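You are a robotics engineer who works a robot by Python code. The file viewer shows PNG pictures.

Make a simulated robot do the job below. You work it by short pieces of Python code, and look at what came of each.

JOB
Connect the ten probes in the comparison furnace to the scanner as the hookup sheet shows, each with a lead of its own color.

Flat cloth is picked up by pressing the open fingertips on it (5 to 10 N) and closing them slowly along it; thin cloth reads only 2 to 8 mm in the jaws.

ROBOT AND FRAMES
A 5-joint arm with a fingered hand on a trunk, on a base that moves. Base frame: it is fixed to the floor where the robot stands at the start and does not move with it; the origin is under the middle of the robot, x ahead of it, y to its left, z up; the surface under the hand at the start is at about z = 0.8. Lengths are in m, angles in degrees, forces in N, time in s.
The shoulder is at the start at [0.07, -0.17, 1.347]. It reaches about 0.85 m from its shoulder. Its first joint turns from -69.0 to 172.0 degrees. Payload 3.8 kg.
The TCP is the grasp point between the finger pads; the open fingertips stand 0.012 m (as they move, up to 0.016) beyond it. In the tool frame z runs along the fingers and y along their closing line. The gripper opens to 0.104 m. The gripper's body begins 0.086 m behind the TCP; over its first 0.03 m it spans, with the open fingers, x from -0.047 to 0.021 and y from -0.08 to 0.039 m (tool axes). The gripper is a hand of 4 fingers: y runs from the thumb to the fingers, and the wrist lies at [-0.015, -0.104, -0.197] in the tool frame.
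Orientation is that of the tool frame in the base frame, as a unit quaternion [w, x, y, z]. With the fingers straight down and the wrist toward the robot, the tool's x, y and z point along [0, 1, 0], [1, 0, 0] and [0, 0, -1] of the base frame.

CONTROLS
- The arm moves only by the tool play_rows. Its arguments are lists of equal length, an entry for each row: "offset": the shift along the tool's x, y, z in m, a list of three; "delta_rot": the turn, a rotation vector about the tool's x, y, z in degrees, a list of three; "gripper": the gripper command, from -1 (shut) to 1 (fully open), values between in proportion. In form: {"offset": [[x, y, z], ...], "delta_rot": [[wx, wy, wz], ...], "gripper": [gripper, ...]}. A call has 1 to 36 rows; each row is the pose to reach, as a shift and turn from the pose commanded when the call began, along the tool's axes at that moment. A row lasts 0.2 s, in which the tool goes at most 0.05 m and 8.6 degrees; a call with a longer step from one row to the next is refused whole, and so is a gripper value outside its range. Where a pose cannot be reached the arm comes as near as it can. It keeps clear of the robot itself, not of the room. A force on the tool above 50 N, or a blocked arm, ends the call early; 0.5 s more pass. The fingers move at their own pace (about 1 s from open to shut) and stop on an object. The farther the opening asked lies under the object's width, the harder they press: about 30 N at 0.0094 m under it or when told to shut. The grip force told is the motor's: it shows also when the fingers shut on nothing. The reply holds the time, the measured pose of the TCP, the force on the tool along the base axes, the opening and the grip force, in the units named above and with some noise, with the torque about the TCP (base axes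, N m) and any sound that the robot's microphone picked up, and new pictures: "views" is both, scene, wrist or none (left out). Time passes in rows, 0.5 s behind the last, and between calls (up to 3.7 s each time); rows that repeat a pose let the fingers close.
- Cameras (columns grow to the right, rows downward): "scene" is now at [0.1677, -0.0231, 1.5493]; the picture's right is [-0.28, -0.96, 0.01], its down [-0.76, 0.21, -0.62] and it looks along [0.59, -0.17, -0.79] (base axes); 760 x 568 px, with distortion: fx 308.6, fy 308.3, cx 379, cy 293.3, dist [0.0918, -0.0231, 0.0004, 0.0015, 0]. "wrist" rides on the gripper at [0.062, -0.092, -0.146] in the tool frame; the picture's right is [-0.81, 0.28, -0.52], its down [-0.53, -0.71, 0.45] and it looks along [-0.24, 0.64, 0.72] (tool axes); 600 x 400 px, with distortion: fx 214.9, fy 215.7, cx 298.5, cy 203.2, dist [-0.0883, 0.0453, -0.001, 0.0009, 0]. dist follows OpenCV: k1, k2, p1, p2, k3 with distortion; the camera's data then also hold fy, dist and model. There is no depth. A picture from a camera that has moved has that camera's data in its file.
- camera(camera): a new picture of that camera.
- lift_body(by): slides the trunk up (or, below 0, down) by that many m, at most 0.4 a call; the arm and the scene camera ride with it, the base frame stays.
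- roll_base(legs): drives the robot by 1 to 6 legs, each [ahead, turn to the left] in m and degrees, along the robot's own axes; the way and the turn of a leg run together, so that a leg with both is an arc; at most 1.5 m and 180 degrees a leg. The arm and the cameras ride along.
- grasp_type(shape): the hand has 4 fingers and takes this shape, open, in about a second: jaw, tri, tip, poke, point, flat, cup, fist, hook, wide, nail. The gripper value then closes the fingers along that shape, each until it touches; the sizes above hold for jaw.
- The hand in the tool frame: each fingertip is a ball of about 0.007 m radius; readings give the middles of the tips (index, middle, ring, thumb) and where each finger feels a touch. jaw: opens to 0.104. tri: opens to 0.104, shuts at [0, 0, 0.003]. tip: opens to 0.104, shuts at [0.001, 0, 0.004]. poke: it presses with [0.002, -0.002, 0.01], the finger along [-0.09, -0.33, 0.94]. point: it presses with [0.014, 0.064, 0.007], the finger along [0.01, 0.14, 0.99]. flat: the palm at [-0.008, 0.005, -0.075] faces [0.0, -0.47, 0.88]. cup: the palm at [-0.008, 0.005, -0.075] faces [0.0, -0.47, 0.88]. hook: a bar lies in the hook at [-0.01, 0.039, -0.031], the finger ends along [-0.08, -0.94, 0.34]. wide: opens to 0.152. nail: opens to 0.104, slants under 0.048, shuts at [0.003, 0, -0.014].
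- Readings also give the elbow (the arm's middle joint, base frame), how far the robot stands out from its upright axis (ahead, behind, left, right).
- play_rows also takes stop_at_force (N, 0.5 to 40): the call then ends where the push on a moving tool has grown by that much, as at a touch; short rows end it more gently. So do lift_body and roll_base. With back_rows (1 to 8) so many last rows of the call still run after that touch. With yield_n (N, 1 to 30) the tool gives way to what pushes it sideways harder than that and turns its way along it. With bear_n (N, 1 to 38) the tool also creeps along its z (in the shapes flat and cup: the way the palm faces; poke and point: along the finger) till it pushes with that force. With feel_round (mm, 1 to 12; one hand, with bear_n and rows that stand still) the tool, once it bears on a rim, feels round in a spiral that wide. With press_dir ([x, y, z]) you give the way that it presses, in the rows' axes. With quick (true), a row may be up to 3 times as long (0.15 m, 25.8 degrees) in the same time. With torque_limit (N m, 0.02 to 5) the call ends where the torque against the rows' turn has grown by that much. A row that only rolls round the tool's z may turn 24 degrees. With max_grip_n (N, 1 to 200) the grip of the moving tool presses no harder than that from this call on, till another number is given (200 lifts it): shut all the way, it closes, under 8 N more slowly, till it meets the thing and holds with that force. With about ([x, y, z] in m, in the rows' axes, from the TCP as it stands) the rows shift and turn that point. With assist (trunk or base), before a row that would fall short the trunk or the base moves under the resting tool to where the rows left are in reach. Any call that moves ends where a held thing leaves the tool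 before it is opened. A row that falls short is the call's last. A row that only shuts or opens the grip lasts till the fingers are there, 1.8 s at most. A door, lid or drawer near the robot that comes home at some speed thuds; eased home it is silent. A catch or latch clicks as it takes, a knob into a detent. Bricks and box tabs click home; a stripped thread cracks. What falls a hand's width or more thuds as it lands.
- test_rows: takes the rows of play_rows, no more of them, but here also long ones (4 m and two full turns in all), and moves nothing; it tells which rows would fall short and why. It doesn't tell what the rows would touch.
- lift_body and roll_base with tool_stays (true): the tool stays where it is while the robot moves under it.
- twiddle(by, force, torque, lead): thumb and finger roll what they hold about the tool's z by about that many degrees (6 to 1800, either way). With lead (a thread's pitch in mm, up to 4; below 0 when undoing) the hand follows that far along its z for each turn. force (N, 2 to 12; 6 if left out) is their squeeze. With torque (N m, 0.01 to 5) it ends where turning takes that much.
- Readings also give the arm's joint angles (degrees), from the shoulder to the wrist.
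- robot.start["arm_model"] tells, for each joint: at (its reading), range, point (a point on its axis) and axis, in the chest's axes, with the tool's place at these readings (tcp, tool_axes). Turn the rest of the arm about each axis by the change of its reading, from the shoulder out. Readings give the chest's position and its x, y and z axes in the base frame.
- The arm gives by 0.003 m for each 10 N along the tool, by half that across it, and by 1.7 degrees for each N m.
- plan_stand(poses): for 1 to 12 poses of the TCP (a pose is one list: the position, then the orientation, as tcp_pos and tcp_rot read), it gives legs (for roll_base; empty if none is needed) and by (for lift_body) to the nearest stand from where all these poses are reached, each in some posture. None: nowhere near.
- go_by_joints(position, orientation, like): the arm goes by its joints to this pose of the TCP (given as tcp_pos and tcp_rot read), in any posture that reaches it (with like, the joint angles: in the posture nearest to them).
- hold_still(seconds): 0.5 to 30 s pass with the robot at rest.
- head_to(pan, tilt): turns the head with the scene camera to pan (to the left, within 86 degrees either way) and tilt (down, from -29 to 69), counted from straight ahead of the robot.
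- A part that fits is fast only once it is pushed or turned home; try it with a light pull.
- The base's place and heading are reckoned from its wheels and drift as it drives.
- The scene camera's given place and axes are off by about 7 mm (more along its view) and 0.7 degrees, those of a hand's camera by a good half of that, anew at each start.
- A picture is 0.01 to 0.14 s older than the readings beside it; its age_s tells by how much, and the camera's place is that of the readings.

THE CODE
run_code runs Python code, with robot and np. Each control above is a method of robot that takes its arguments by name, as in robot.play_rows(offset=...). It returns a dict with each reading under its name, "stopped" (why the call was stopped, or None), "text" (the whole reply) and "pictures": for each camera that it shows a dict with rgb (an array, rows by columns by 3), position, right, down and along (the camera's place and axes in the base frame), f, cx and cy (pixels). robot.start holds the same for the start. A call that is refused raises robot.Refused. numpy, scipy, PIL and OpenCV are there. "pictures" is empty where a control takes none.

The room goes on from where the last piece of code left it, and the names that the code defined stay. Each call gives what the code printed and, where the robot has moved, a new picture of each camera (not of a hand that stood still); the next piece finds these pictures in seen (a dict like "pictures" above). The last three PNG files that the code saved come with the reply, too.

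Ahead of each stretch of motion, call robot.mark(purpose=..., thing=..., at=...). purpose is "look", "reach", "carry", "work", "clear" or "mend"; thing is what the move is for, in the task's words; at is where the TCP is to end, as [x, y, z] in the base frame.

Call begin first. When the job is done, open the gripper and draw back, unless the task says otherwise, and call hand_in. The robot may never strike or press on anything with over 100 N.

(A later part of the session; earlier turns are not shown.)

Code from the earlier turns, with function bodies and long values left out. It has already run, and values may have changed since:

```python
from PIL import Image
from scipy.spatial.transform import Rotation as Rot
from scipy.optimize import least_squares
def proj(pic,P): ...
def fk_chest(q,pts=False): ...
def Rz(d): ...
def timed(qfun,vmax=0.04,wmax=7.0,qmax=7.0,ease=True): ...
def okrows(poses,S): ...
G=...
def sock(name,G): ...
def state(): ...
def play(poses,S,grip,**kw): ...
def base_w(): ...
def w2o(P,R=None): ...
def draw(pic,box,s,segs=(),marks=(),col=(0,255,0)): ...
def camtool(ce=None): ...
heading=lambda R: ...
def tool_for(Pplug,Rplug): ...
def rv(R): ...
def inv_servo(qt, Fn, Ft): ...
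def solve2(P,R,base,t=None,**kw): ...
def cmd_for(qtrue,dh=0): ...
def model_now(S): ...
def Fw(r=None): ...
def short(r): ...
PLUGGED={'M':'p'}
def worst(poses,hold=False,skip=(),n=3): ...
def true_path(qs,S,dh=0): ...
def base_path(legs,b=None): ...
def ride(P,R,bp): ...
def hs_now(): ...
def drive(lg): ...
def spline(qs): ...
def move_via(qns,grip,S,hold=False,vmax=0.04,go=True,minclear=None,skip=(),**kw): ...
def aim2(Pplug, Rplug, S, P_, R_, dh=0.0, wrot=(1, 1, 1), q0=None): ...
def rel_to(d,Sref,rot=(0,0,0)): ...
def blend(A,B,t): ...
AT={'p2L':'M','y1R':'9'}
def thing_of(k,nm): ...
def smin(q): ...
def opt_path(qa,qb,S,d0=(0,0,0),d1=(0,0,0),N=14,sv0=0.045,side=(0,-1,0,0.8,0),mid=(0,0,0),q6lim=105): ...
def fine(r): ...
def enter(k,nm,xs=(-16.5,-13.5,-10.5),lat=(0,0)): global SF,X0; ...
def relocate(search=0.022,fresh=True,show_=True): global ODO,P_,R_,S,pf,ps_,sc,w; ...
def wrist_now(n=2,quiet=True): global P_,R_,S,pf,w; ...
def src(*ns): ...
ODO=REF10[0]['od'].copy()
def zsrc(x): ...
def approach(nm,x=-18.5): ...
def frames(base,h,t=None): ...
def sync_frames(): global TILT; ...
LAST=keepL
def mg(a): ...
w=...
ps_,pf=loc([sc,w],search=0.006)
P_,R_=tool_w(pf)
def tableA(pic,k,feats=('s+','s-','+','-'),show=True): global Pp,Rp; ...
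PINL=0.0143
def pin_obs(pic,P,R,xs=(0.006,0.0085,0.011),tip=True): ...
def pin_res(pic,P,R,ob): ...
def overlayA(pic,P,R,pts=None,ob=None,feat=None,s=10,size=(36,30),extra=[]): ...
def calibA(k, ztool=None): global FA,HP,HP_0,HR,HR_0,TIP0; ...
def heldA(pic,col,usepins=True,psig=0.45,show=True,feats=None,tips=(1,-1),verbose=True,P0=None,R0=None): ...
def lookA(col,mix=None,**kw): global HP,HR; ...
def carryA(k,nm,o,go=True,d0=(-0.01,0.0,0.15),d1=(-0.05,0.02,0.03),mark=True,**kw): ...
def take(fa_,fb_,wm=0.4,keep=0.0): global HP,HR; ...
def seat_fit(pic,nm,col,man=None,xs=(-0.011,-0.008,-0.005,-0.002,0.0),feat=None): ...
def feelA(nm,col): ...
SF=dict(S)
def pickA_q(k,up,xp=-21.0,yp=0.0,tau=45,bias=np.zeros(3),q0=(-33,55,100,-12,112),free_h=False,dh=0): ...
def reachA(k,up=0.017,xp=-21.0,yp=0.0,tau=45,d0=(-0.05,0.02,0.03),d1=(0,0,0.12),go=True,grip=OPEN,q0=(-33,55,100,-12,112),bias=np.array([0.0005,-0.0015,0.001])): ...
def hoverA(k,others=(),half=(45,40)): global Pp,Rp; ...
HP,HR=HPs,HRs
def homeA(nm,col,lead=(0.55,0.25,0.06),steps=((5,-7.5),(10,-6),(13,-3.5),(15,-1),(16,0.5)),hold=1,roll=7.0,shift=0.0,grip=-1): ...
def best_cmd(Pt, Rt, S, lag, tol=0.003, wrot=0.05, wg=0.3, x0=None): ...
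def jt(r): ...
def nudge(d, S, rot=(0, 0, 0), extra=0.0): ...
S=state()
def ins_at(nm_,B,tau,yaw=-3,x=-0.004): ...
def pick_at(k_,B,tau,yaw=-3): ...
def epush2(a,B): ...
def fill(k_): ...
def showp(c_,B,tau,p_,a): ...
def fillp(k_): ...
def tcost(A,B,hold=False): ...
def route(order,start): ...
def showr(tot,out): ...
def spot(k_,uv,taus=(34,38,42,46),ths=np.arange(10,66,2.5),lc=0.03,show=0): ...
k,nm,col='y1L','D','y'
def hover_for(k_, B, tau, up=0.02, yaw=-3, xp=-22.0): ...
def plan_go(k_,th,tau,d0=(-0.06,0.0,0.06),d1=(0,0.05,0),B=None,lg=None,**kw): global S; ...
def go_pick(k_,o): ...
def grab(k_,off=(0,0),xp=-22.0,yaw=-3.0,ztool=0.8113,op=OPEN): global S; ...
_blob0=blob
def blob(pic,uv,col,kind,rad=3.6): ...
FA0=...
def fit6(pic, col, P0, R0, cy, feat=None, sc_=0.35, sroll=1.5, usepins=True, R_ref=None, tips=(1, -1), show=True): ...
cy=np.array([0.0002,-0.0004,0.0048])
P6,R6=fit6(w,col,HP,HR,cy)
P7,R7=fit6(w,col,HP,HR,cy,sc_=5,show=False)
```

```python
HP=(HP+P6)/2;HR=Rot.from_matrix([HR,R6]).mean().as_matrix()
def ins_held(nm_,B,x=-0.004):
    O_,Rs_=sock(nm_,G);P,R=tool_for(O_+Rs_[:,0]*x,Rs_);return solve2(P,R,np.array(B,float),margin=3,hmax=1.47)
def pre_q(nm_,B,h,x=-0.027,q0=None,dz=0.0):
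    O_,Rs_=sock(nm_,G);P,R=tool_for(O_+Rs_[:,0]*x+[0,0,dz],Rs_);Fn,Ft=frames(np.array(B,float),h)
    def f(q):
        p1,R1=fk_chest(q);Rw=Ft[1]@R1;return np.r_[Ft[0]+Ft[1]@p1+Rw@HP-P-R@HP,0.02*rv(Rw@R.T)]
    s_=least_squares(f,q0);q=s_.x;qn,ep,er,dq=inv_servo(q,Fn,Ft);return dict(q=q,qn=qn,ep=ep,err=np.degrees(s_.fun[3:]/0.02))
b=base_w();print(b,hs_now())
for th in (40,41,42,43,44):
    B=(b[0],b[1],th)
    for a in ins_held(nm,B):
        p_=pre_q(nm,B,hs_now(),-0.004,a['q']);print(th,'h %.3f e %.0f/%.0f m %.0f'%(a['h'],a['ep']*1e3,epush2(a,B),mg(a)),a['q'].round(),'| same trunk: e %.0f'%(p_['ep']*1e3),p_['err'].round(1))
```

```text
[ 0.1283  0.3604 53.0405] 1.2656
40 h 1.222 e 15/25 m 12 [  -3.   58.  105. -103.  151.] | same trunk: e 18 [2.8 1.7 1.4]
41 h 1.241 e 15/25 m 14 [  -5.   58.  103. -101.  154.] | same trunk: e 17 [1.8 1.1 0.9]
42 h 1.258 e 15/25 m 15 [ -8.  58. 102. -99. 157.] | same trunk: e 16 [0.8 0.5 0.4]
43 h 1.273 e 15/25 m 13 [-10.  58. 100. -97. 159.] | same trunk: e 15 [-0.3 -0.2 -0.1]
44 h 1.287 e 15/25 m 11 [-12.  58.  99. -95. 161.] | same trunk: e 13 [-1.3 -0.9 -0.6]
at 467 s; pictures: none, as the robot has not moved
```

```python
def plan_carry(k_,nm_,th,d0=(-0.005,0.0,0.14),d1=(-0.06,0.02,0.0),q0=(-10,58,100,-97,159),dh=0.0,dz=0.0,verbose=True):
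    global S
    S=state();b=base_w();B=(b[0],b[1],th);o=pre_q(nm_,B,hs_now()+dh,-0.027,q0,dz);o['lg']=[[0.,float(th-b[2])]];o['dh']=dh
    V=opt_path(S['q'],o['qn'],S,d0=d0,d1=d1,sv0=0.06);qs=timed(spline([S['q']]+list(V)),0.04,7.5,8.0);tp,es=true_path(qs,S);bp=base_path(o['lg']);o['qs']=qs
    print('pre q',o['q'].round(),'e %.0f'%(o['ep']*1e3),o['err'].round(1),'min sv %.3f'%min(smin(q) for q in V))
    for i,(P,R) in enumerate(tp):
        rd=ride(P,R,bp);P2,R2=rd[-1]
        if verbose: print(i,qs[i].round(),'now',(P+R@HP).round(3),'psi %.0f'%heading(R@HR),worst([(P,R)],True,n=1),'| swing',worst(rd,True,n=1),'| after',(P2+R2@HP).round(3),worst([(P2,R2)],True,n=1),'e %.0f'%(es[i]*1e3))
    return o
o=plan_carry(k,nm,43.3)
```

```text
pre q [ -15.   60.  105. -100.  163.] e 13 [-1.2 -0.9 -0.5] min sv 0.058
0 [-28.  60.  88. -15. 125.] now [0.815 0.434 0.812] psi 87 [('table', 5, 15, 0)] | swing [('probeF', -6, 1, 4)] | after [0.817 0.317 0.812] [('probeF', -6, 1, 0)] e 13
1 [-29.  63.  93. -22. 127.] now [0.816 0.434 0.826] psi 85 [('table', 19, 15, 0)] | swing [('probeF', -5, 1, 4)] | after [0.818 0.317 0.826] [('probeF', -5, 1, 0)] e 11
2 [-30.  66.  97. -30. 129.] now [0.817 0.432 0.839] psi 82 [('table', 32, 15, 0)] | swing [('probeF', 0, 1, 4)] | after [0.819 0.315 0.839] [('probeF', 0, 1, 0)] e 9
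3 [-31.  68. 101. -38. 132.] now [0.818 0.429 0.852] psi 78 [('table', 43, 15, 0)] | swing [('probeF', 9, 0, 4)] | after [0.819 0.311 0.852] [('probeF', 9, 0, 0)] e 8
4 [-31.  69. 104. -45. 134.] now [0.82  0.422 0.863] psi 74 [('table', 54, 15, 0)] | swing [('probeF', 14, 0, 4)] | after [0.821 0.304 0.863] [('probeF', 14, 0, 0)] e 8
5 [-31.  69. 107. -53. 136.] now [0.824 0.411 0.875] psi 69 [('table', 66, 15, 0)] | swing [('probeF', 24, 0, 4)] | after [0.822 0.293 0.875] [('probeF', 24, 0, 0)] e 8
6 [-30.  70. 109. -61. 138.] now [0.826 0.394 0.885] psi 62 [('probeA', 60, 1, 0)] | swing [('probeF', 26, 16, 4)] | after [0.822 0.275 0.885] [('probeF', 26, 16, 0)] e 10
7 [-30.  69. 111. -69. 141.] now [0.829 0.374 0.895] psi 56 [('probeA', 50, 1, 0)] | swing [('probeF', 34, 16, 4)] | after [0.822 0.256 0.895] [('probeF', 34, 16, 0)] e 12
8 [-29.  69. 112. -76. 144.] now [0.833 0.354 0.903] psi 48 [('probeA', 46, 1, 0)] | swing [('probeF', 40, 16, 3)] | after [0.822 0.234 0.903] [('probeF', 42, 16, 0)] e 12
9 [-27.  67. 112. -82. 147.] now [0.838 0.333 0.908] psi 41 [('probeA', 43, 0, 0)] | swing [('probeA', 36, 16, 1)] | after [0.823 0.214 0.908] [('probeG', 46, 16, 0)] e 13
10 [-25.  66. 110. -86. 150.] now [0.844 0.314 0.91 ] psi 34 [('probeA', 32, 16, 0)] | swing [('probeA', 30, 16, 1)] | after [0.826 0.193 0.91 ] [('probeC', 46, 16, 0)] e 13
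11 [-23.  64. 108. -89. 152.] now [0.852 0.296 0.91 ] psi 28 [('probeA', 20, 16, 0)] | swing [('probeA', 20, 16, 0)] | after [0.831 0.174 0.91 ] [('probeC', 41, 16, 0)] e 12
12 [-20.  62. 105. -91. 155.] now [0.862 0.28  0.908] psi 21 [('probeA', 10, 16, 0)] | swing [('probeA', 10, 16, 0)] | after [0.838 0.157 0.908] [('plugE', 33, 0, 0)] e 12
13 [-16.  60. 101. -92. 158.] now [0.874 0.268 0.906] psi 15 [('probeA', -2, 16, 0)] | swing [('probeA', -2, 16, 0)] | after [0.847 0.144 0.906] [('plugE', 19, 0, 0)] e 11
14 [-13.  58.  98. -93. 160.] now [0.884 0.263 0.905] psi 11 [('probeA', -6, 15, 0)] | swing [('probeA', -6, 15, 0)] | after [0.856 0.136 0.905] [('plugE', 11, 0, 0)] e 10
15 [-12.  58.  96. -93. 161.] now [0.888 0.26  0.905] psi 9 [('probeA', -4, 15, 0)] | swing [('probeB', -6, 15, 1)] | after [0.86  0.133 0.905] [('plugE', 7, 0, 0)] e 11
at 467 s; pictures: scene, wrist
```

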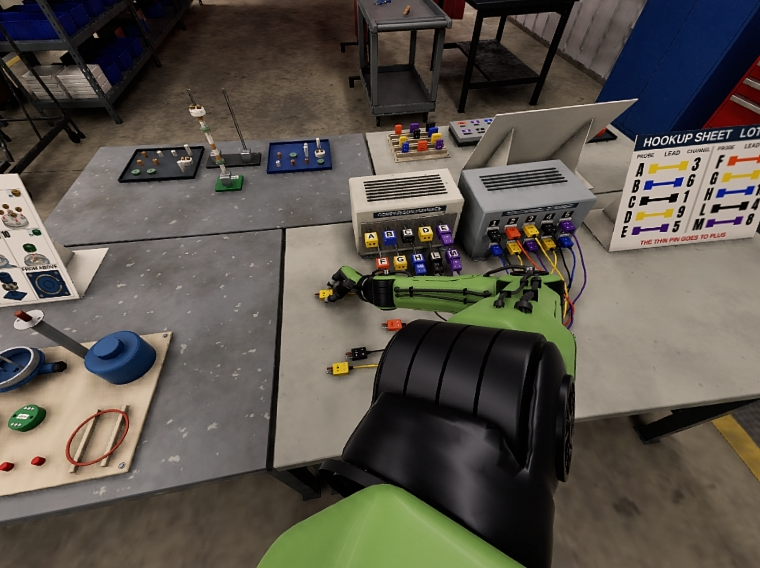

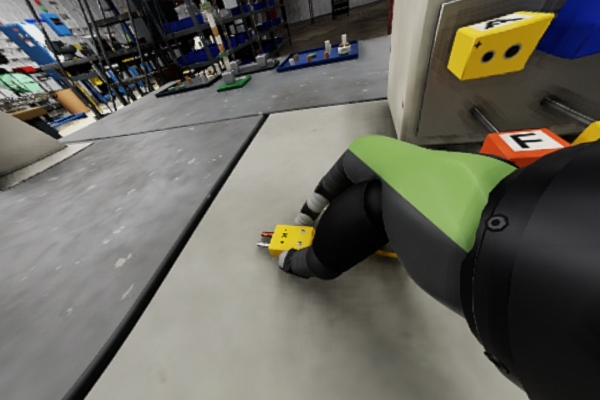

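```python
def go_carry(k_,nm_,o,i):
    robot.mark(purpose='carry',thing=thing_of(k_,nm_),at=w2o(tool_for(*sock(nm_,G))[0]).tolist())
    qs=o['qs'];r=move_via([qs[j] for j in (i//3,2*i//3,i)],-1,S,hold=True,minclear=8,skip=('table',))
    if not fine(r): return False
    print(r.get('touch'),r['fingertips'][0],r['fingertips'][3])
    if r['finger_force']<5 or np.linalg.norm(Fw(r))>4: return False
    r=drive(o['lg'])
    if r['stopped']: return False
    relocate();sync_frames();return True
if go_carry(k,nm,o,8):
    T=LAST['touch'];cy=(np.array(T[0])+T[3])/2;print(T);P6,R6=fit6(w,col,HP,HR,cy)
```

```text
path rows 10 offset [13, 11, 9, 8, 8, 8, 10, 12, 12, 12] min ratio 0.32  clear [('probeA', 46, 1, 8), ('probeF', 46, 10, 0), ('probeB', 71, 1, 9)] 
t 469.1 F [-0.3 -0.1 -0.6] now [-0.3 -0.1 -0.6] T [-0.03, 0.0, 0.0] tilt [2.24 0.01] w 0.0154 13.3 [-29.2  70.7 119.9 -84.3 145.2] []
[[-0.0001, 0.0121, 0.0037], None, None, [0.0014, -0.0143, 0.0028]] [0.0003, 0.0167, 0.0044] [0.0015, -0.0199, 0.0031]
drove [[0.0, -9.74]] None tilt [2.25 0.01] F [-0.1 -0.2  0.2]
loc ['A,B,D,******', 'A,B,C,D,F,***'] rms 0.08 pe [[-0.0, -0.3, -0.0, -0.1, 0.0, 0.0], [0.0, 0.3, 0.4, 0.1, -0.0, -0.0]] base [ 0.125  0.361 43.671]
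tool [0.8031 0.2293 0.9132] model-seen [-2.1 -3.6 -0.3] hs 1.266 base off wheels [-0.     0.001  0.145]
frame offsets [[0.4, -2.1, 0.1], [0.6, -2.5, 2.3]]
[[0.0, 0.0119, 0.0047], None, None, [0.0015, -0.0136, 0.0039]]
fit6 [-1.2  1.6  1.3 -1.   0.2 -2. ] sd [0.3 0.4 0.6 1.2 0.7 0.5] touch centre [-20.2   0.3   1. ] tau 45.5 pin tip [24.2 -0.9 29.6] cost 5.5 [-0.2 -0.3 -0.1  0.   0.9  0.5 -0.7 -0.1]
at 471 s; pictures: scene, wrist, b.png, a.png
```

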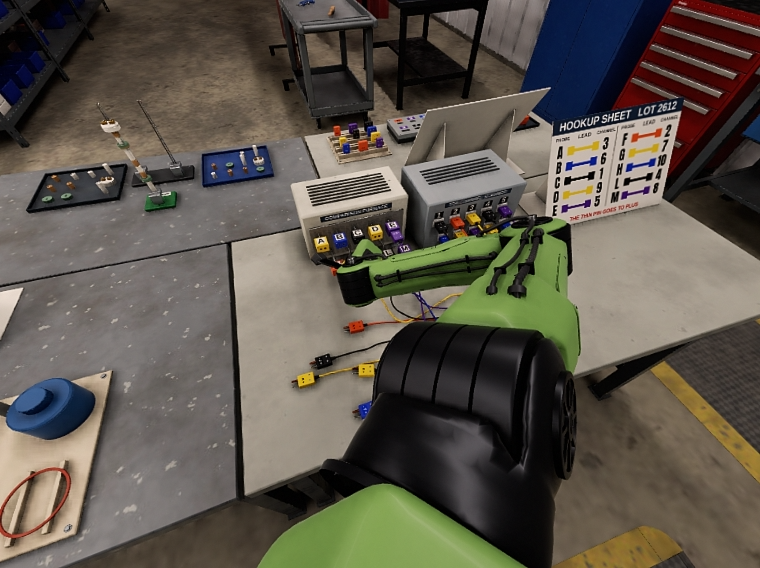

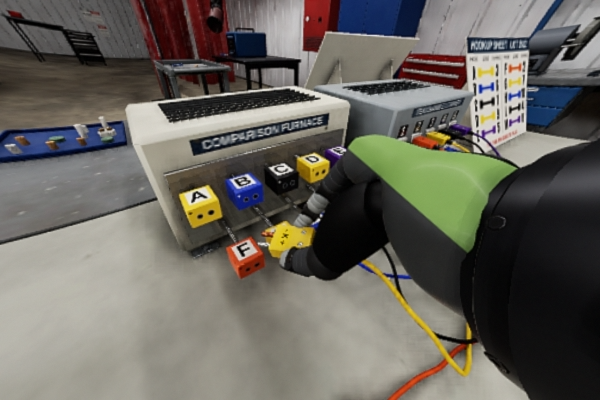

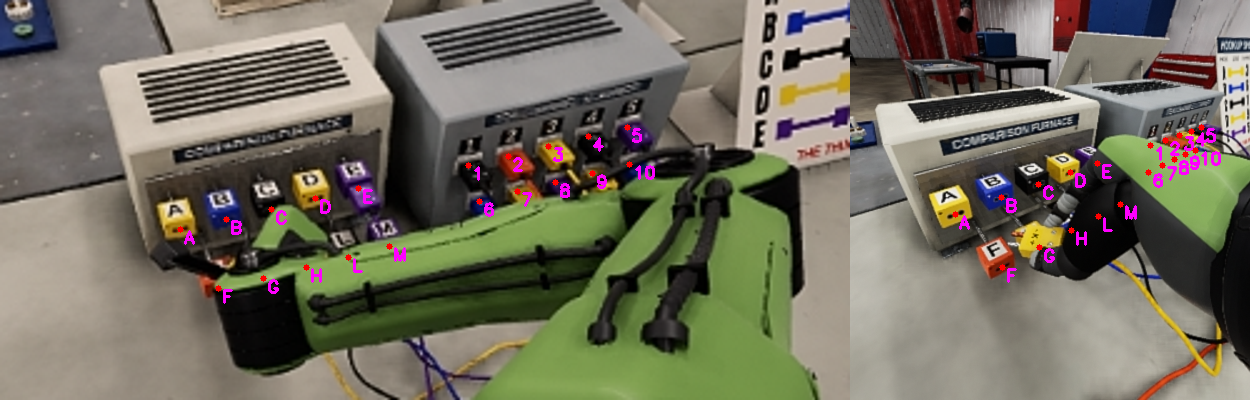

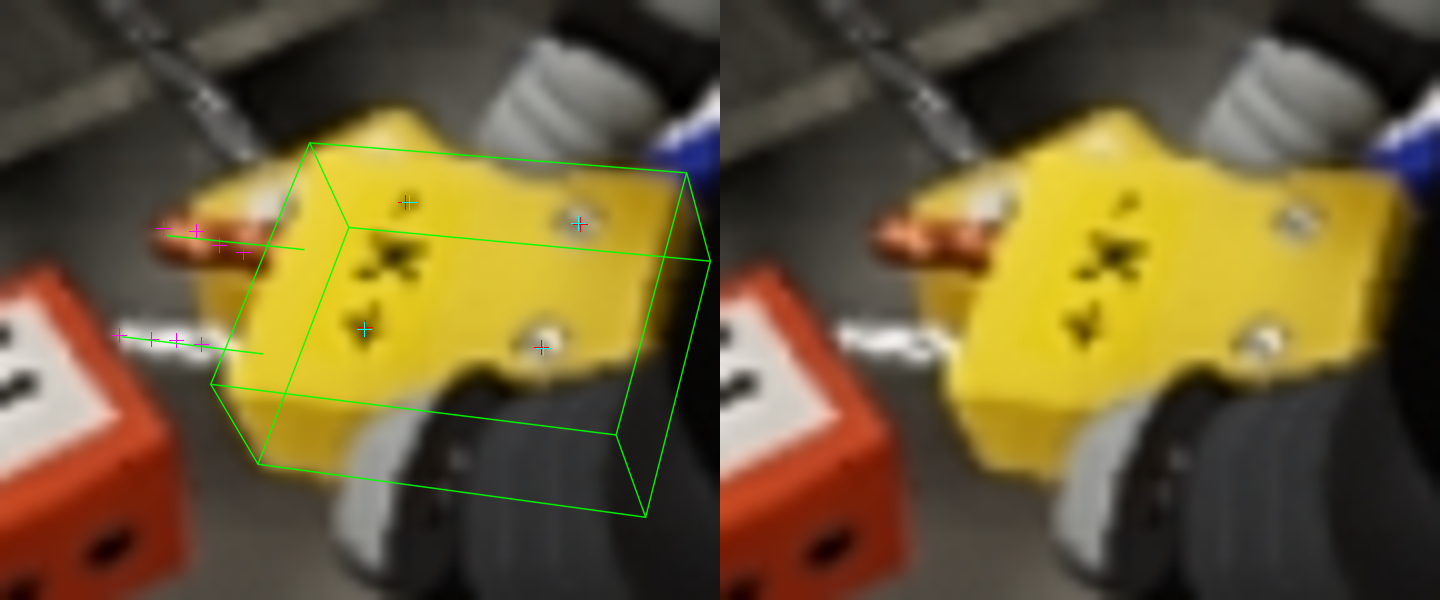

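```python
Pa,Ra,_=heldA(w,col,False)
def reref(P,R):
    global HP,HR,HP_0,HR_0,TIP0
    HP,HR=P.copy(),R.copy();HP_0,HR_0=P.copy(),R.copy();TIP0=np.array(w['read']['fingertips'])[[0,3]]
reref(0.45*Pa+0.55*P6,Rot.from_matrix([Ra,R6]).mean().as_matrix());print(((HP+HR[:,0]*PINL)*1e3).round(1))
O,Rs=sock(nm,G)
q,dh,e=aim2(O+Rs[:,0]*-0.006,Rs,S,P_,R_,None,q0=[-10,58,100,-97,159]);print(q.round(),'dh %.3f'%dh,e.round(1),'e %.0f'%(cmd_for(q,dh)[1]*1e3))
q,_,e=aim2(O+Rs[:,0]*-0.006,Rs,S,P_,R_,0.,q0=q);print(q.round(),e.round(1),'e %.0f'%(cmd_for(q,0)[1]*1e3))
q2,_,e=aim2(O+Rs@np.array([-0.027,0.001,0]),Rs,S,P_,R_,0.,q0=q);print(q2.round(),e.round(1))
o=dict(qn=cmd_for(q2,0)[0],dh=0,lg=None)
carryA(k,nm,o,go=False,d0=(0,-0.08,0.02),d1=(-0.06,0.02,0.0))
```

```text
heldA: change [-0.3  0.3 -1.3 -1.  -1.2 -1.4] tau 43.6 pin tip [24.   0.1 31.6] res {'s+': [0.0, -0.2], 's-': [-0.0, 0.1], '+': [0.4, -0.3], '-': [-0.5, 0.2]} 
[24.1 -0.5 30.5]
[-13.  58.  98. -92. 161.] dh 0.033 [0. 0. 0.] e 23
[-13.  60. 101. -97. 162.] [-2.4 -1.8 -1.2] e 19
[ -17.   61.  105. -100.  165.] [-2.8 -2.2 -1.3]
min sv 0.095 table [ 97. 101. 104. 103. 100.] 97 e max 18
[-29.  69. 112. -78. 146.] [0.82  0.225 0.906] psi 35 pitch -11 roll -12 e 14 ratio 0.40
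[-29.  69. 111. -84. 149.] [0.82  0.198 0.911] psi 28 pitch -10 roll -14 e 14 ratio 0.35
[-28.  68. 110. -89. 151.] [0.818 0.176 0.913] psi 21 pitch -9 roll -14 e 14 ratio 0.34
[-26.  65. 109. -92. 154.] [0.818 0.16  0.912] psi 15 pitch -7 roll -13 e 15 ratio 0.34
[-22.  63. 106. -94. 157.] [0.825 0.15  0.909] psi 9 pitch -4 roll -10 e 16 ratio 0.35
[-18.  61. 102. -93. 160.] [0.838 0.141 0.906] psi 4 pitch -1 roll -7 e 16 ratio 0.36
[-15.  59.  99. -92. 161.] [0.852 0.134 0.905] psi 0 pitch 1 roll -4 e 17 ratio 0.37
[-14.  59.  97. -91. 162.] [0.859 0.131 0.905] psi -1 pitch 2 roll -3 e 18 ratio 0.37
path rows 8 offset [14, 14, 14, 15, 16, 16, 17, 18] min ratio 0.34  clear [('plugE', 5, 0, 7), ('probeD', 13, 15, 7), ('probeE', 28, 16, 7)] 
NOT RUN
at 471 s; pictures: scene, wrist
```

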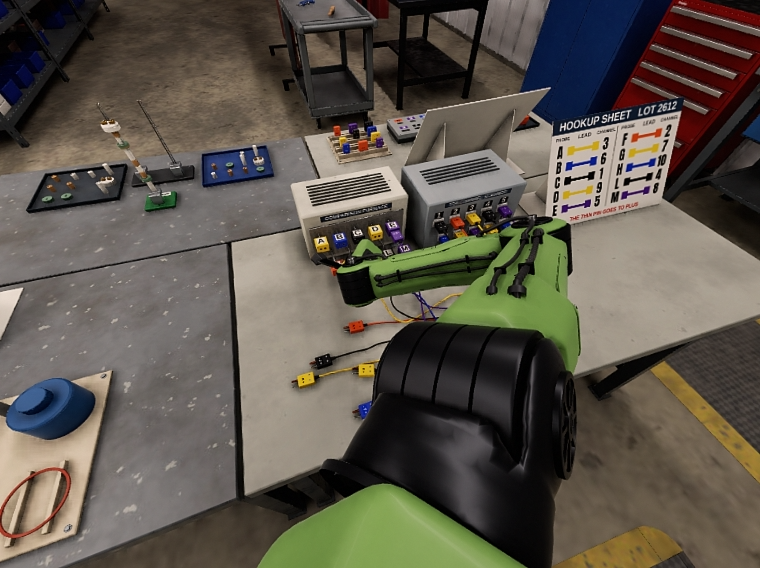

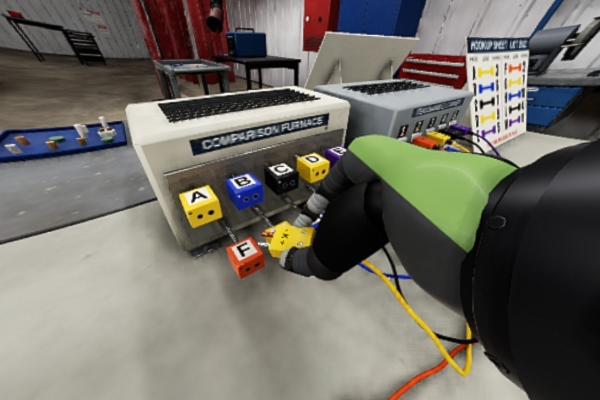

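```python
q2,_,e=aim2(O+Rs@np.array([-0.027,0.0025,0]),Rs,S,P_,R_,0.,q0=q)
o=dict(qn=cmd_for(q2,0)[0],dh=0,lg=None)
r=carryA(k,nm,o,go=True,d0=(0,-0.08,0.02),d1=(-0.06,0.02,0.0),mark=False)
if r is not None: fa_,fb_=lookA(col);print(zsrc(w))
```

```text
min sv 0.095 table [ 97. 101. 104. 103. 101.] 97 e max 18
path rows 8 offset [14, 14, 14, 15, 16, 17, 17, 18] min ratio 0.34  clear [('plugE', 6, 0, 7), ('probeD', 13, 15, 7), ('probeE', 30, 16, 7)] 
t 472.6 F [-0.9 -0.1 -0.7] now [-0.9 -0.1 -0.7] T [0.01, 0.02, 0.0] tilt [2.24 0.01] w 0.0167 13.1 [ -16.4   60.8  106.3 -100.3  164.6] []
loc ['B,C,D,G,'] rms 0.08 pe [[0.5, -0.1, -0.8, 0.1, 0.0, -0.0]] base [ 0.125  0.361 43.687]
heldA: change [ 0.5  0.1 -0.   0.3 -0.1  0.5] tau 44.5 pin tip [24.4 -0.1 31.1] res {'s+': [-0.0, 0.1], 's-': [-0.1, -0.0], '+': [0.1, -0.0], '-': [0.1, -0.1]} 
heldA +pins: change [ 0.6  0.1 -0.   0.4 -1.2  0.7] tau 43.4 pin tip [24.9 -0.2 30.7] res {'s+': [0.0, 0.2], 's-': [-0.1, 0.0], '+': [0.0, -0.1], '-': [0.0, -0.2]} [-0.1 -0.  -0.2 -0.5  0.2 -0.1  0.1  0.1]
  old pin tips [-15.8   7.1  -1.2] deg [-2.3 -2.1 -0.7]
  marks pin tips [-15.2   6.8  -1.4] deg [-2.6 -2.1 -0.3]
  pins pin tips [-15.1   6.9  -0.7] deg [-2.5 -3.3 -0.2]
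F [-0.9 -0.1 -0.7] [[0.0002, 0.0119, 0.004], None, None, [0.0007, -0.0124, 0.0026]] 13.1
[0.9099 0.911  0.9106 1.2709]
at 473 s; pictures: scene, wrist, a.png
```

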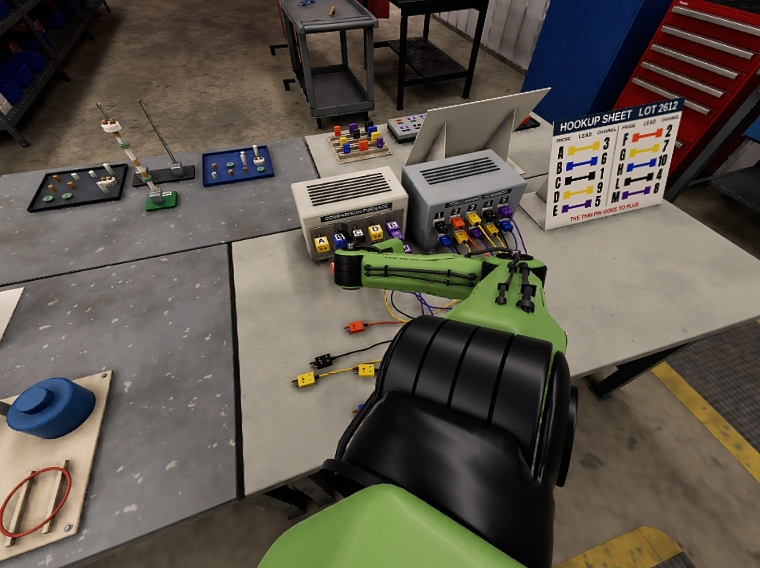

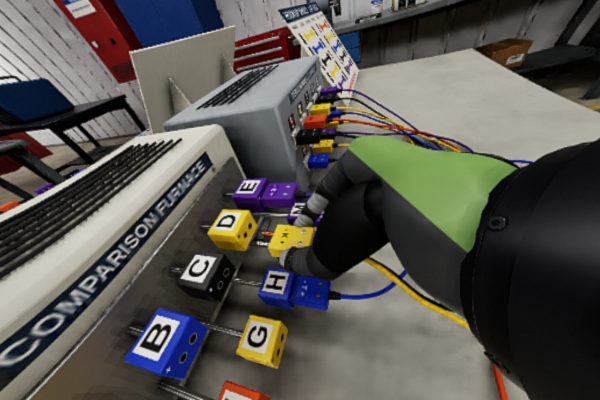

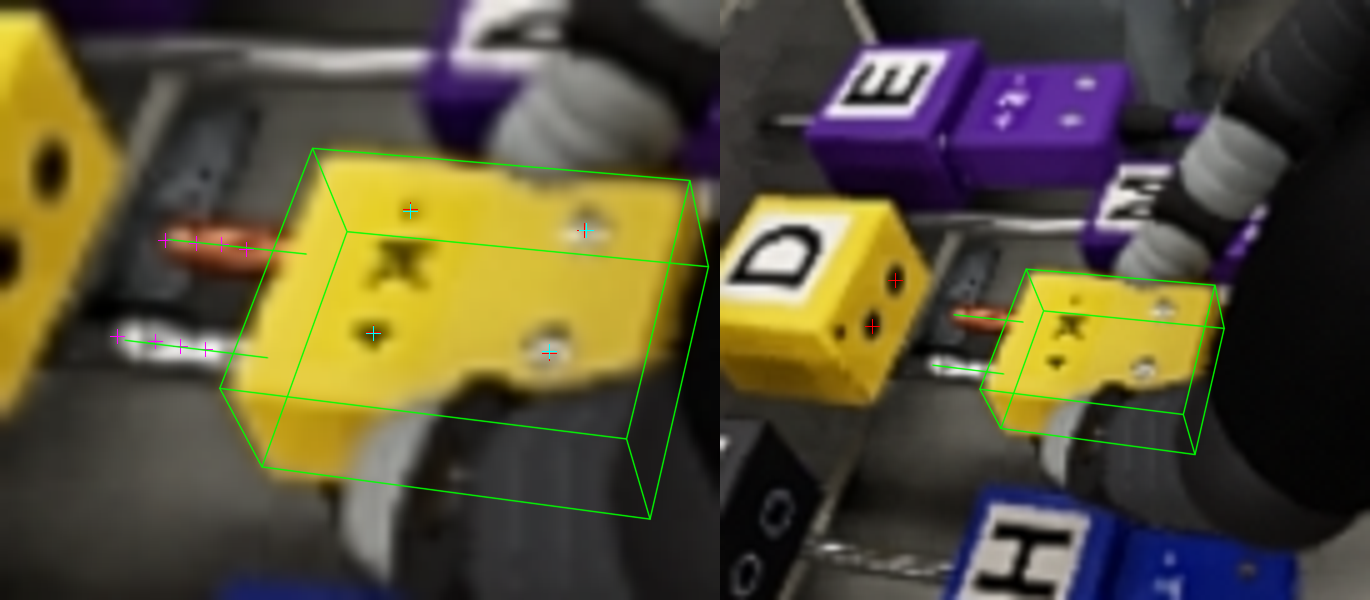

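```python
take(fa_,fb_,keep=0.2)
r=approach(nm,x=-18.3)
if r is not None:
    wrist_now(3,False);fa_,fb_=lookA(col);print(zsrc(w),'gap',(Rz(ODO[2])@(S['P']-np.array(LAST['tcp_pos']))*1e3).round(1))
    T=LAST['touch'];cy=(np.array(T[0])+T[3])/2;P6,R6=fit6(w,col,HP,HR,cy,show=False);print('fit6 pins',((P_+R_@(P6+R6[:,0]*PINL)-O)*1e3).round(1))
```

```text
turn left [-3.  -2.2 -1.4] [-3.1 -2.2 -1.4] e 19 
t 473.4 F [-0.7  0.8  0. ] now [-0.7  0.8  0. ] T [-0.02, 0.02, 0.0] tilt [2.24 0.01] w 0.0167 14.0 [-13.8  60.3 103.1 -99.6 162.2] []
loc ['B,C,D,G,'] rms 0.07 pe [[-0.3, -0.1, -0.1, 0.0, 0.0, -0.0]] base [ 0.125  0.361 43.694]
heldA: change [ 0.5  0.1 -0.1  0.1 -0.5  0.5] tau 44.1 pin tip [24.6 -0.1 30.9] res {'s+': [-0.0, 0.0], 's-': [-0.1, -0.0], '+': [0.1, 0.0], '-': [0.1, -0.1]} 
heldA +pins: change [ 0.5  0.1 -0.1  0.5 -0.8  0.6] tau 43.8 pin tip [24.7 -0.2 30.9] res {'s+': [-0.0, 0.0], 's-': [-0.1, 0.0], '+': [0.1, -0.0], '-': [0.1, -0.0]} [-0.1  0.  -0.4 -0.5  0.2  0.2  0.2  0.2]
  old pin tips [-3.   0.5  0.2] deg [-2.9 -2.1 -1.3]
  marks pin tips [-2.9  0.4  0.1] deg [-3.2 -2.  -1.3]
  pins pin tips [-2.8  0.5  0.2] deg [-2.8 -2.2 -1.2]
F [-0.7  0.8  0. ] [[0.0001, 0.0121, 0.0049], None, None, [0.0016, -0.0128, 0.0029]] 14.0
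[0.9106 0.9107 0.9114 1.2709] gap [ 1.3 11.3 -3.9]
fit6 [-0.3  0.8  1.1  0.6 -0.9  0.5] sd [0.2 0.3 0.6 1.  1.  0.6] touch centre [-21.2   0.4   1.8] tau 43.1 pin tip [25.6 -1.3 29.4] cost 8.4 [-0.2 -0.1 -0.5  0.2  0.2  0.1  0.2 -3.5]
fit6 pins [-3.2  1.7  1.8]
at 473 s; pictures: scene, wrist, a.png
```

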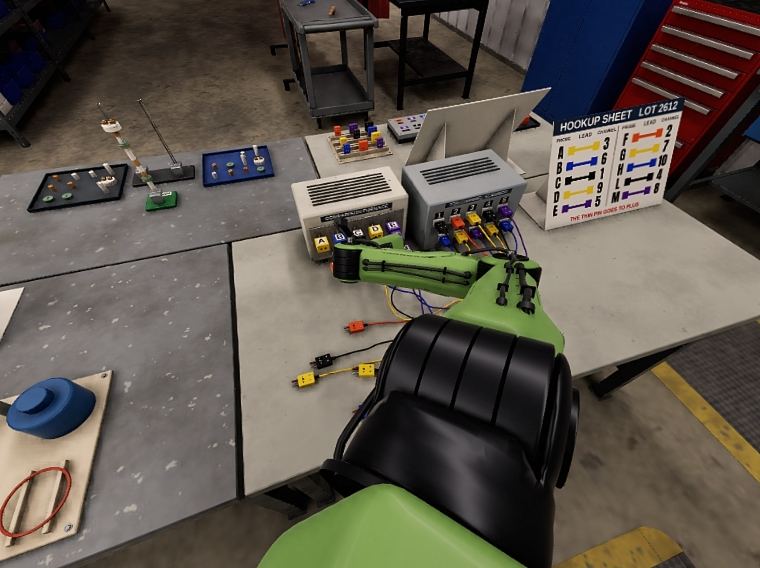

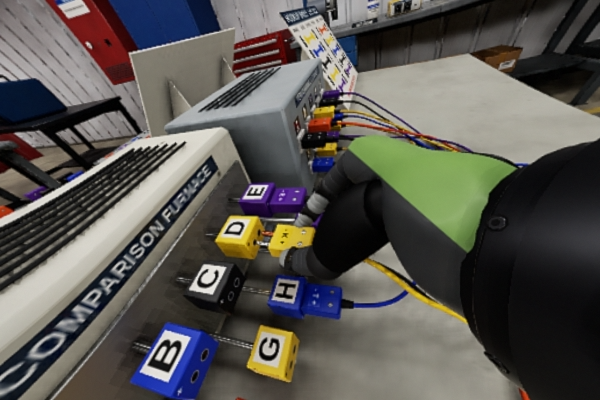

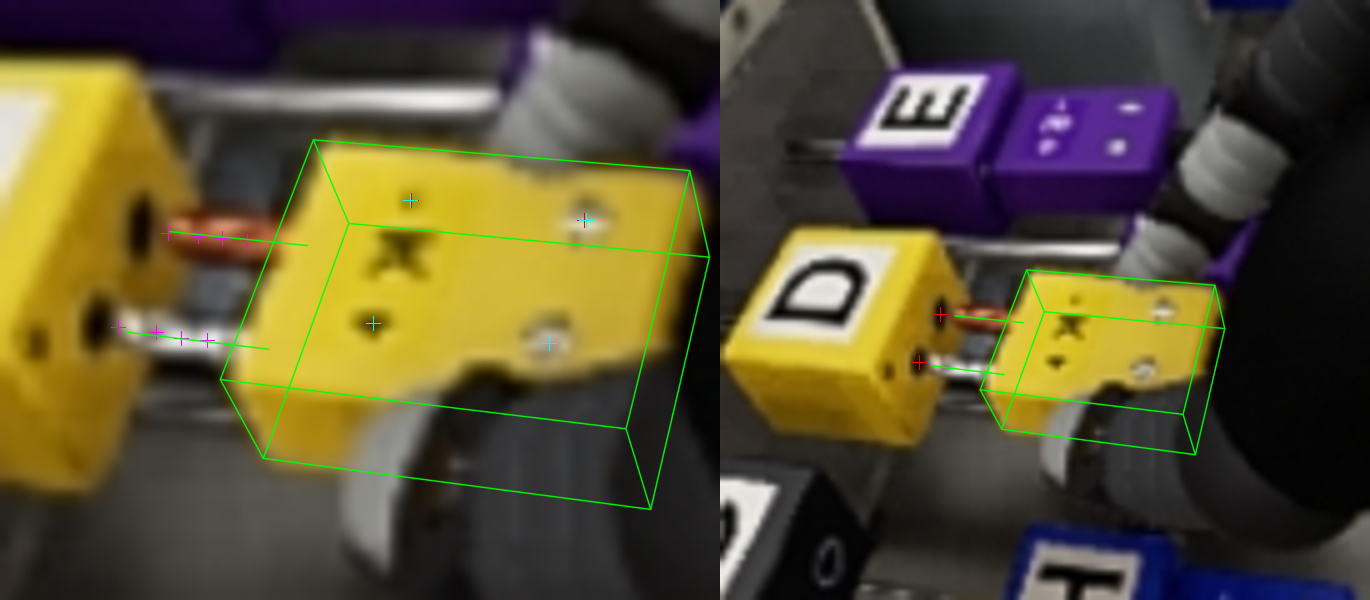

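```python
take(fa_,fb_,keep=0.3)
ok=enter(k,nm,xs=(-16,-13.3,-10.3),lat=(-0.2,-0.4));print(ok)
fa_,fb_=lookA(col,tips=());t=np.array(LAST['fingertips']);print('tips in socket frame',((P_+t[[0,3]]@R_.T-O)*1e3).round(1).tolist(),'gap',(Rz(ODO[2])@(S['P']-np.array(LAST['tcp_pos']))*1e3).round(1))
```

```text
turn left [-2.9 -2.1 -1.4] [-2.8 -1.9 -1.3] e 19 
t 474.4 F [-2.   0.5 -0.6] now [-2.   0.5 -0.6] T [0.01, 0.01, 0.0] tilt [2.23 0.  ] w 0.0166 14.0 [-12.5  60.  101.4 -98.6 161.1] []
face [-10.1  -0.8  -0.6] F [-2.   0.5 -0.6]
True
heldA: change [ 0.1 -0.   0.1  0.4  2.5 -0.5] tau 47.1 pin tip [22.9  0.6 31.7] res {'s+': [-0.1, 0.0], 's-': [0.1, -0.0], '+': [0.3, 0.0], '-': [-0.2, -0.1]} 
heldA +pins: change [ 0.1 -0.   0.1  0.4  2.5 -0.5] tau 47.1 pin tip [22.9  0.6 31.7] res {'s+': [-0.1, 0.0], 's-': [0.1, -0.0], '+': [0.3, 0.0], '-': [-0.2, -0.1]} 
  old pin tips [ 4.2 -1.1 -0.1] deg [-2.9 -1.9 -1.3]
  marks pin tips [ 3.5 -1.9 -1.9] deg [-2.8  1.2 -2.4]
  pins pin tips [ 3.5 -1.9 -1.9] deg [-2.8  1.2 -2.4]
F [-2.   0.5 -0.6] [[0.0005, 0.0116, 0.0046], None, None, [0.0011, -0.0128, 0.003]] 14.0
tips in socket frame [[-32.6, -16.0, 1.4], [-30.7, 19.0, 1.2]] gap [ 2.3 13.7 -3. ]
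at 474 s; pictures: scene, wrist, a.png
```

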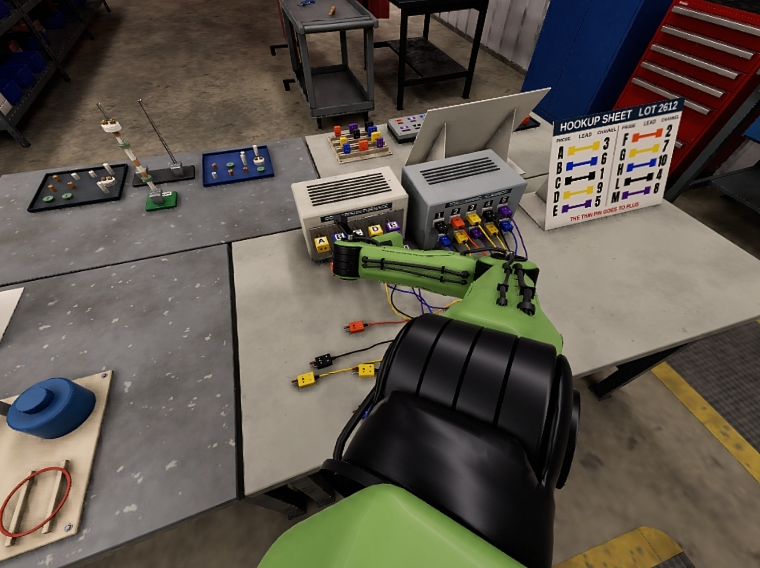

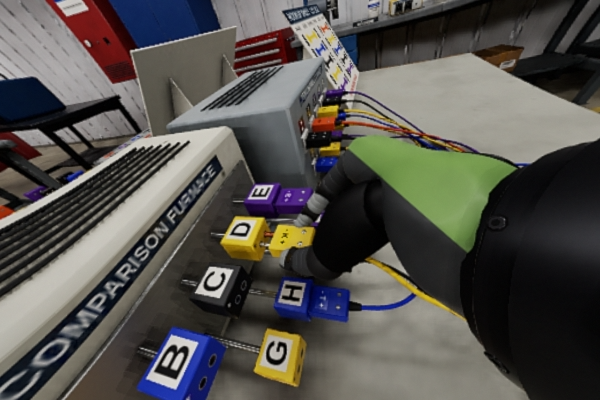

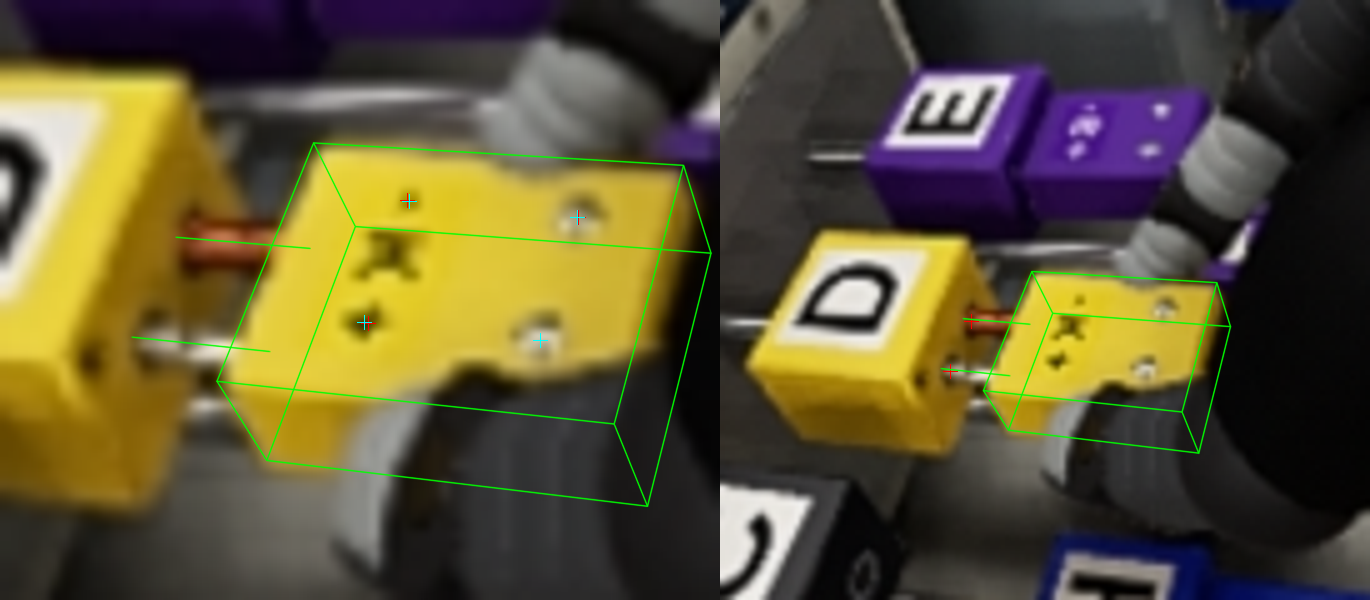

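```python
X0=-10.3
sn=homeA(nm,col,lead=(0.72,0.42,0.15),steps=((0,-8.5),(1,-6),(6,-4.5),(12,-3),(16,-1)),hold=0,roll=5.5,grip=-0.9);print(sn)
```

```text
t 475.8 F [-11.7  -4.3  -0.5] now [-11.7  -4.3  -0.5] T [-0.06, 0.07, -0.11] tilt [ 2.22 -0.08] w 0.0167 29.9 [ -5.6  57.   96.6 -99.1 159.5] ['heard: snap']
gap to command 21.2
tips [[0.8, 18.6, 5.7], [-2.8, -14.1, 1.4]] in socket frame [[-17.3, -16.2, 2.6], [-18.7, 16.9, 3.8]] hand [ 1.4 -1.1 -7.4] [[-0.0018, 0.0166, 0.0045], None, None, [-0.0025, -0.0091, 0.002]]
force [-11.7  -4.3  -0.5] moment at the pins [-0.048 -0.033  0.023]
seat: face at -9.9 side [0.2 0. ] deg [-7.8  3.5 -6.2] cost 28.3 ['s+', 's-', '+']
True
at 476 s; pictures: scene, wrist, a.png
```

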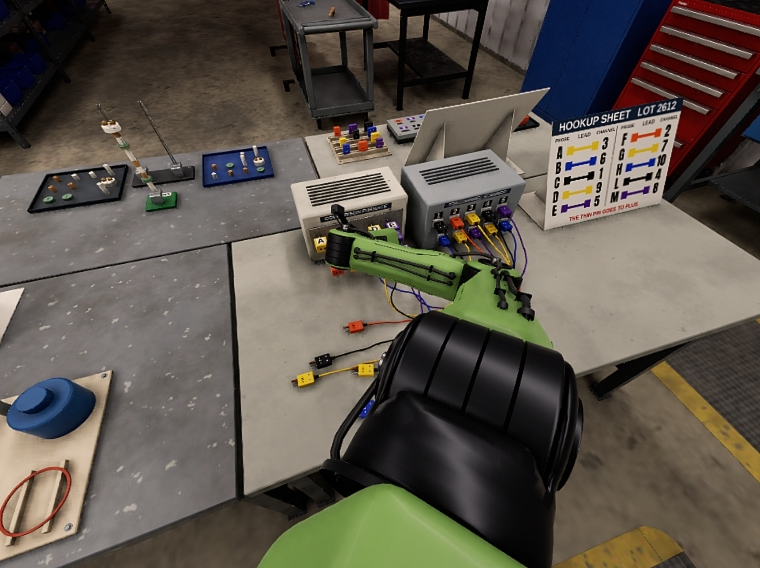

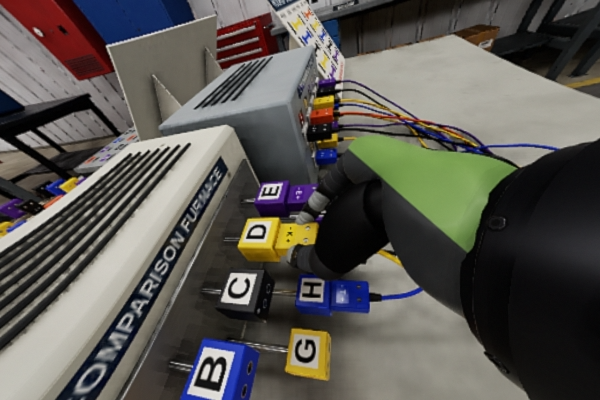

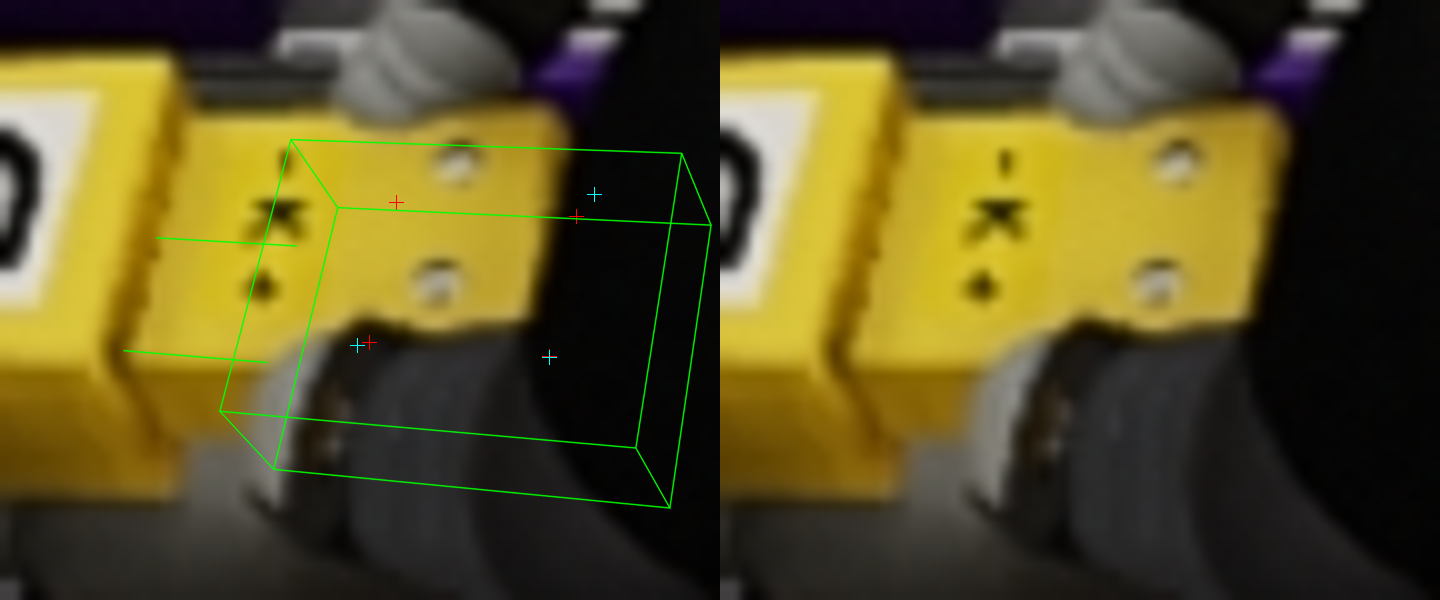

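```python
seat_fit(pf,nm,col,xs=(0.0,0.001,0.002))
def let_goA(nm,col,k,dx,side=(0.001,0.0),op=-0.42,back=(-0.008,0,0.024),g=-0.9):
    S=state();now=(S['P'],S['R']);d=np.array([dx,side[0],side[1]]);ax=model_now(SF)[1][:,2]*2.5;rest=rel_to(d,SF,rot=ax);end=rel_to(d+back,SF,rot=ax)
    ps=[blend(now,rest,0.7),rest,rest,blend(rest,end,0.4),end];f=okrows(ps,S)
    if f: print(f);return None
    robot.mark(purpose='clear',thing='plug in '+nm,at=ps[-1][0].tolist())
    r=play(ps,S,[g,g,op,op,op]);short(r);print(r.get('touch'));PLUGGED[nm]=col;AT[k]=nm;return r
r=let_goA(nm,col,k,0.0125);wrist_now(3,False)
Image.fromarray(w['rgb']).resize((1200,800),Image.LANCZOS).save('b.png')
```

```text
seat: face at 0.5 side [-0.1  0. ] deg [3.6 3.7 1.3] cost 17.1 ['s+', 's-', '+', '-']
t 478.2 F [-0.4 -0.1 -0.3] now [-0.4 -0.1 -0.3] T [0.03, 0.02, -0.04] tilt [2.24 0.01] w 0.0306 0.0 [  -9.5   60.7  102.4 -103.1  160.6] []
None
loc [''] rms 0.07 pe  base [ 0.125  0.361 43.684]
at 478 s; pictures: scene, wrist, a.png, b.png
```

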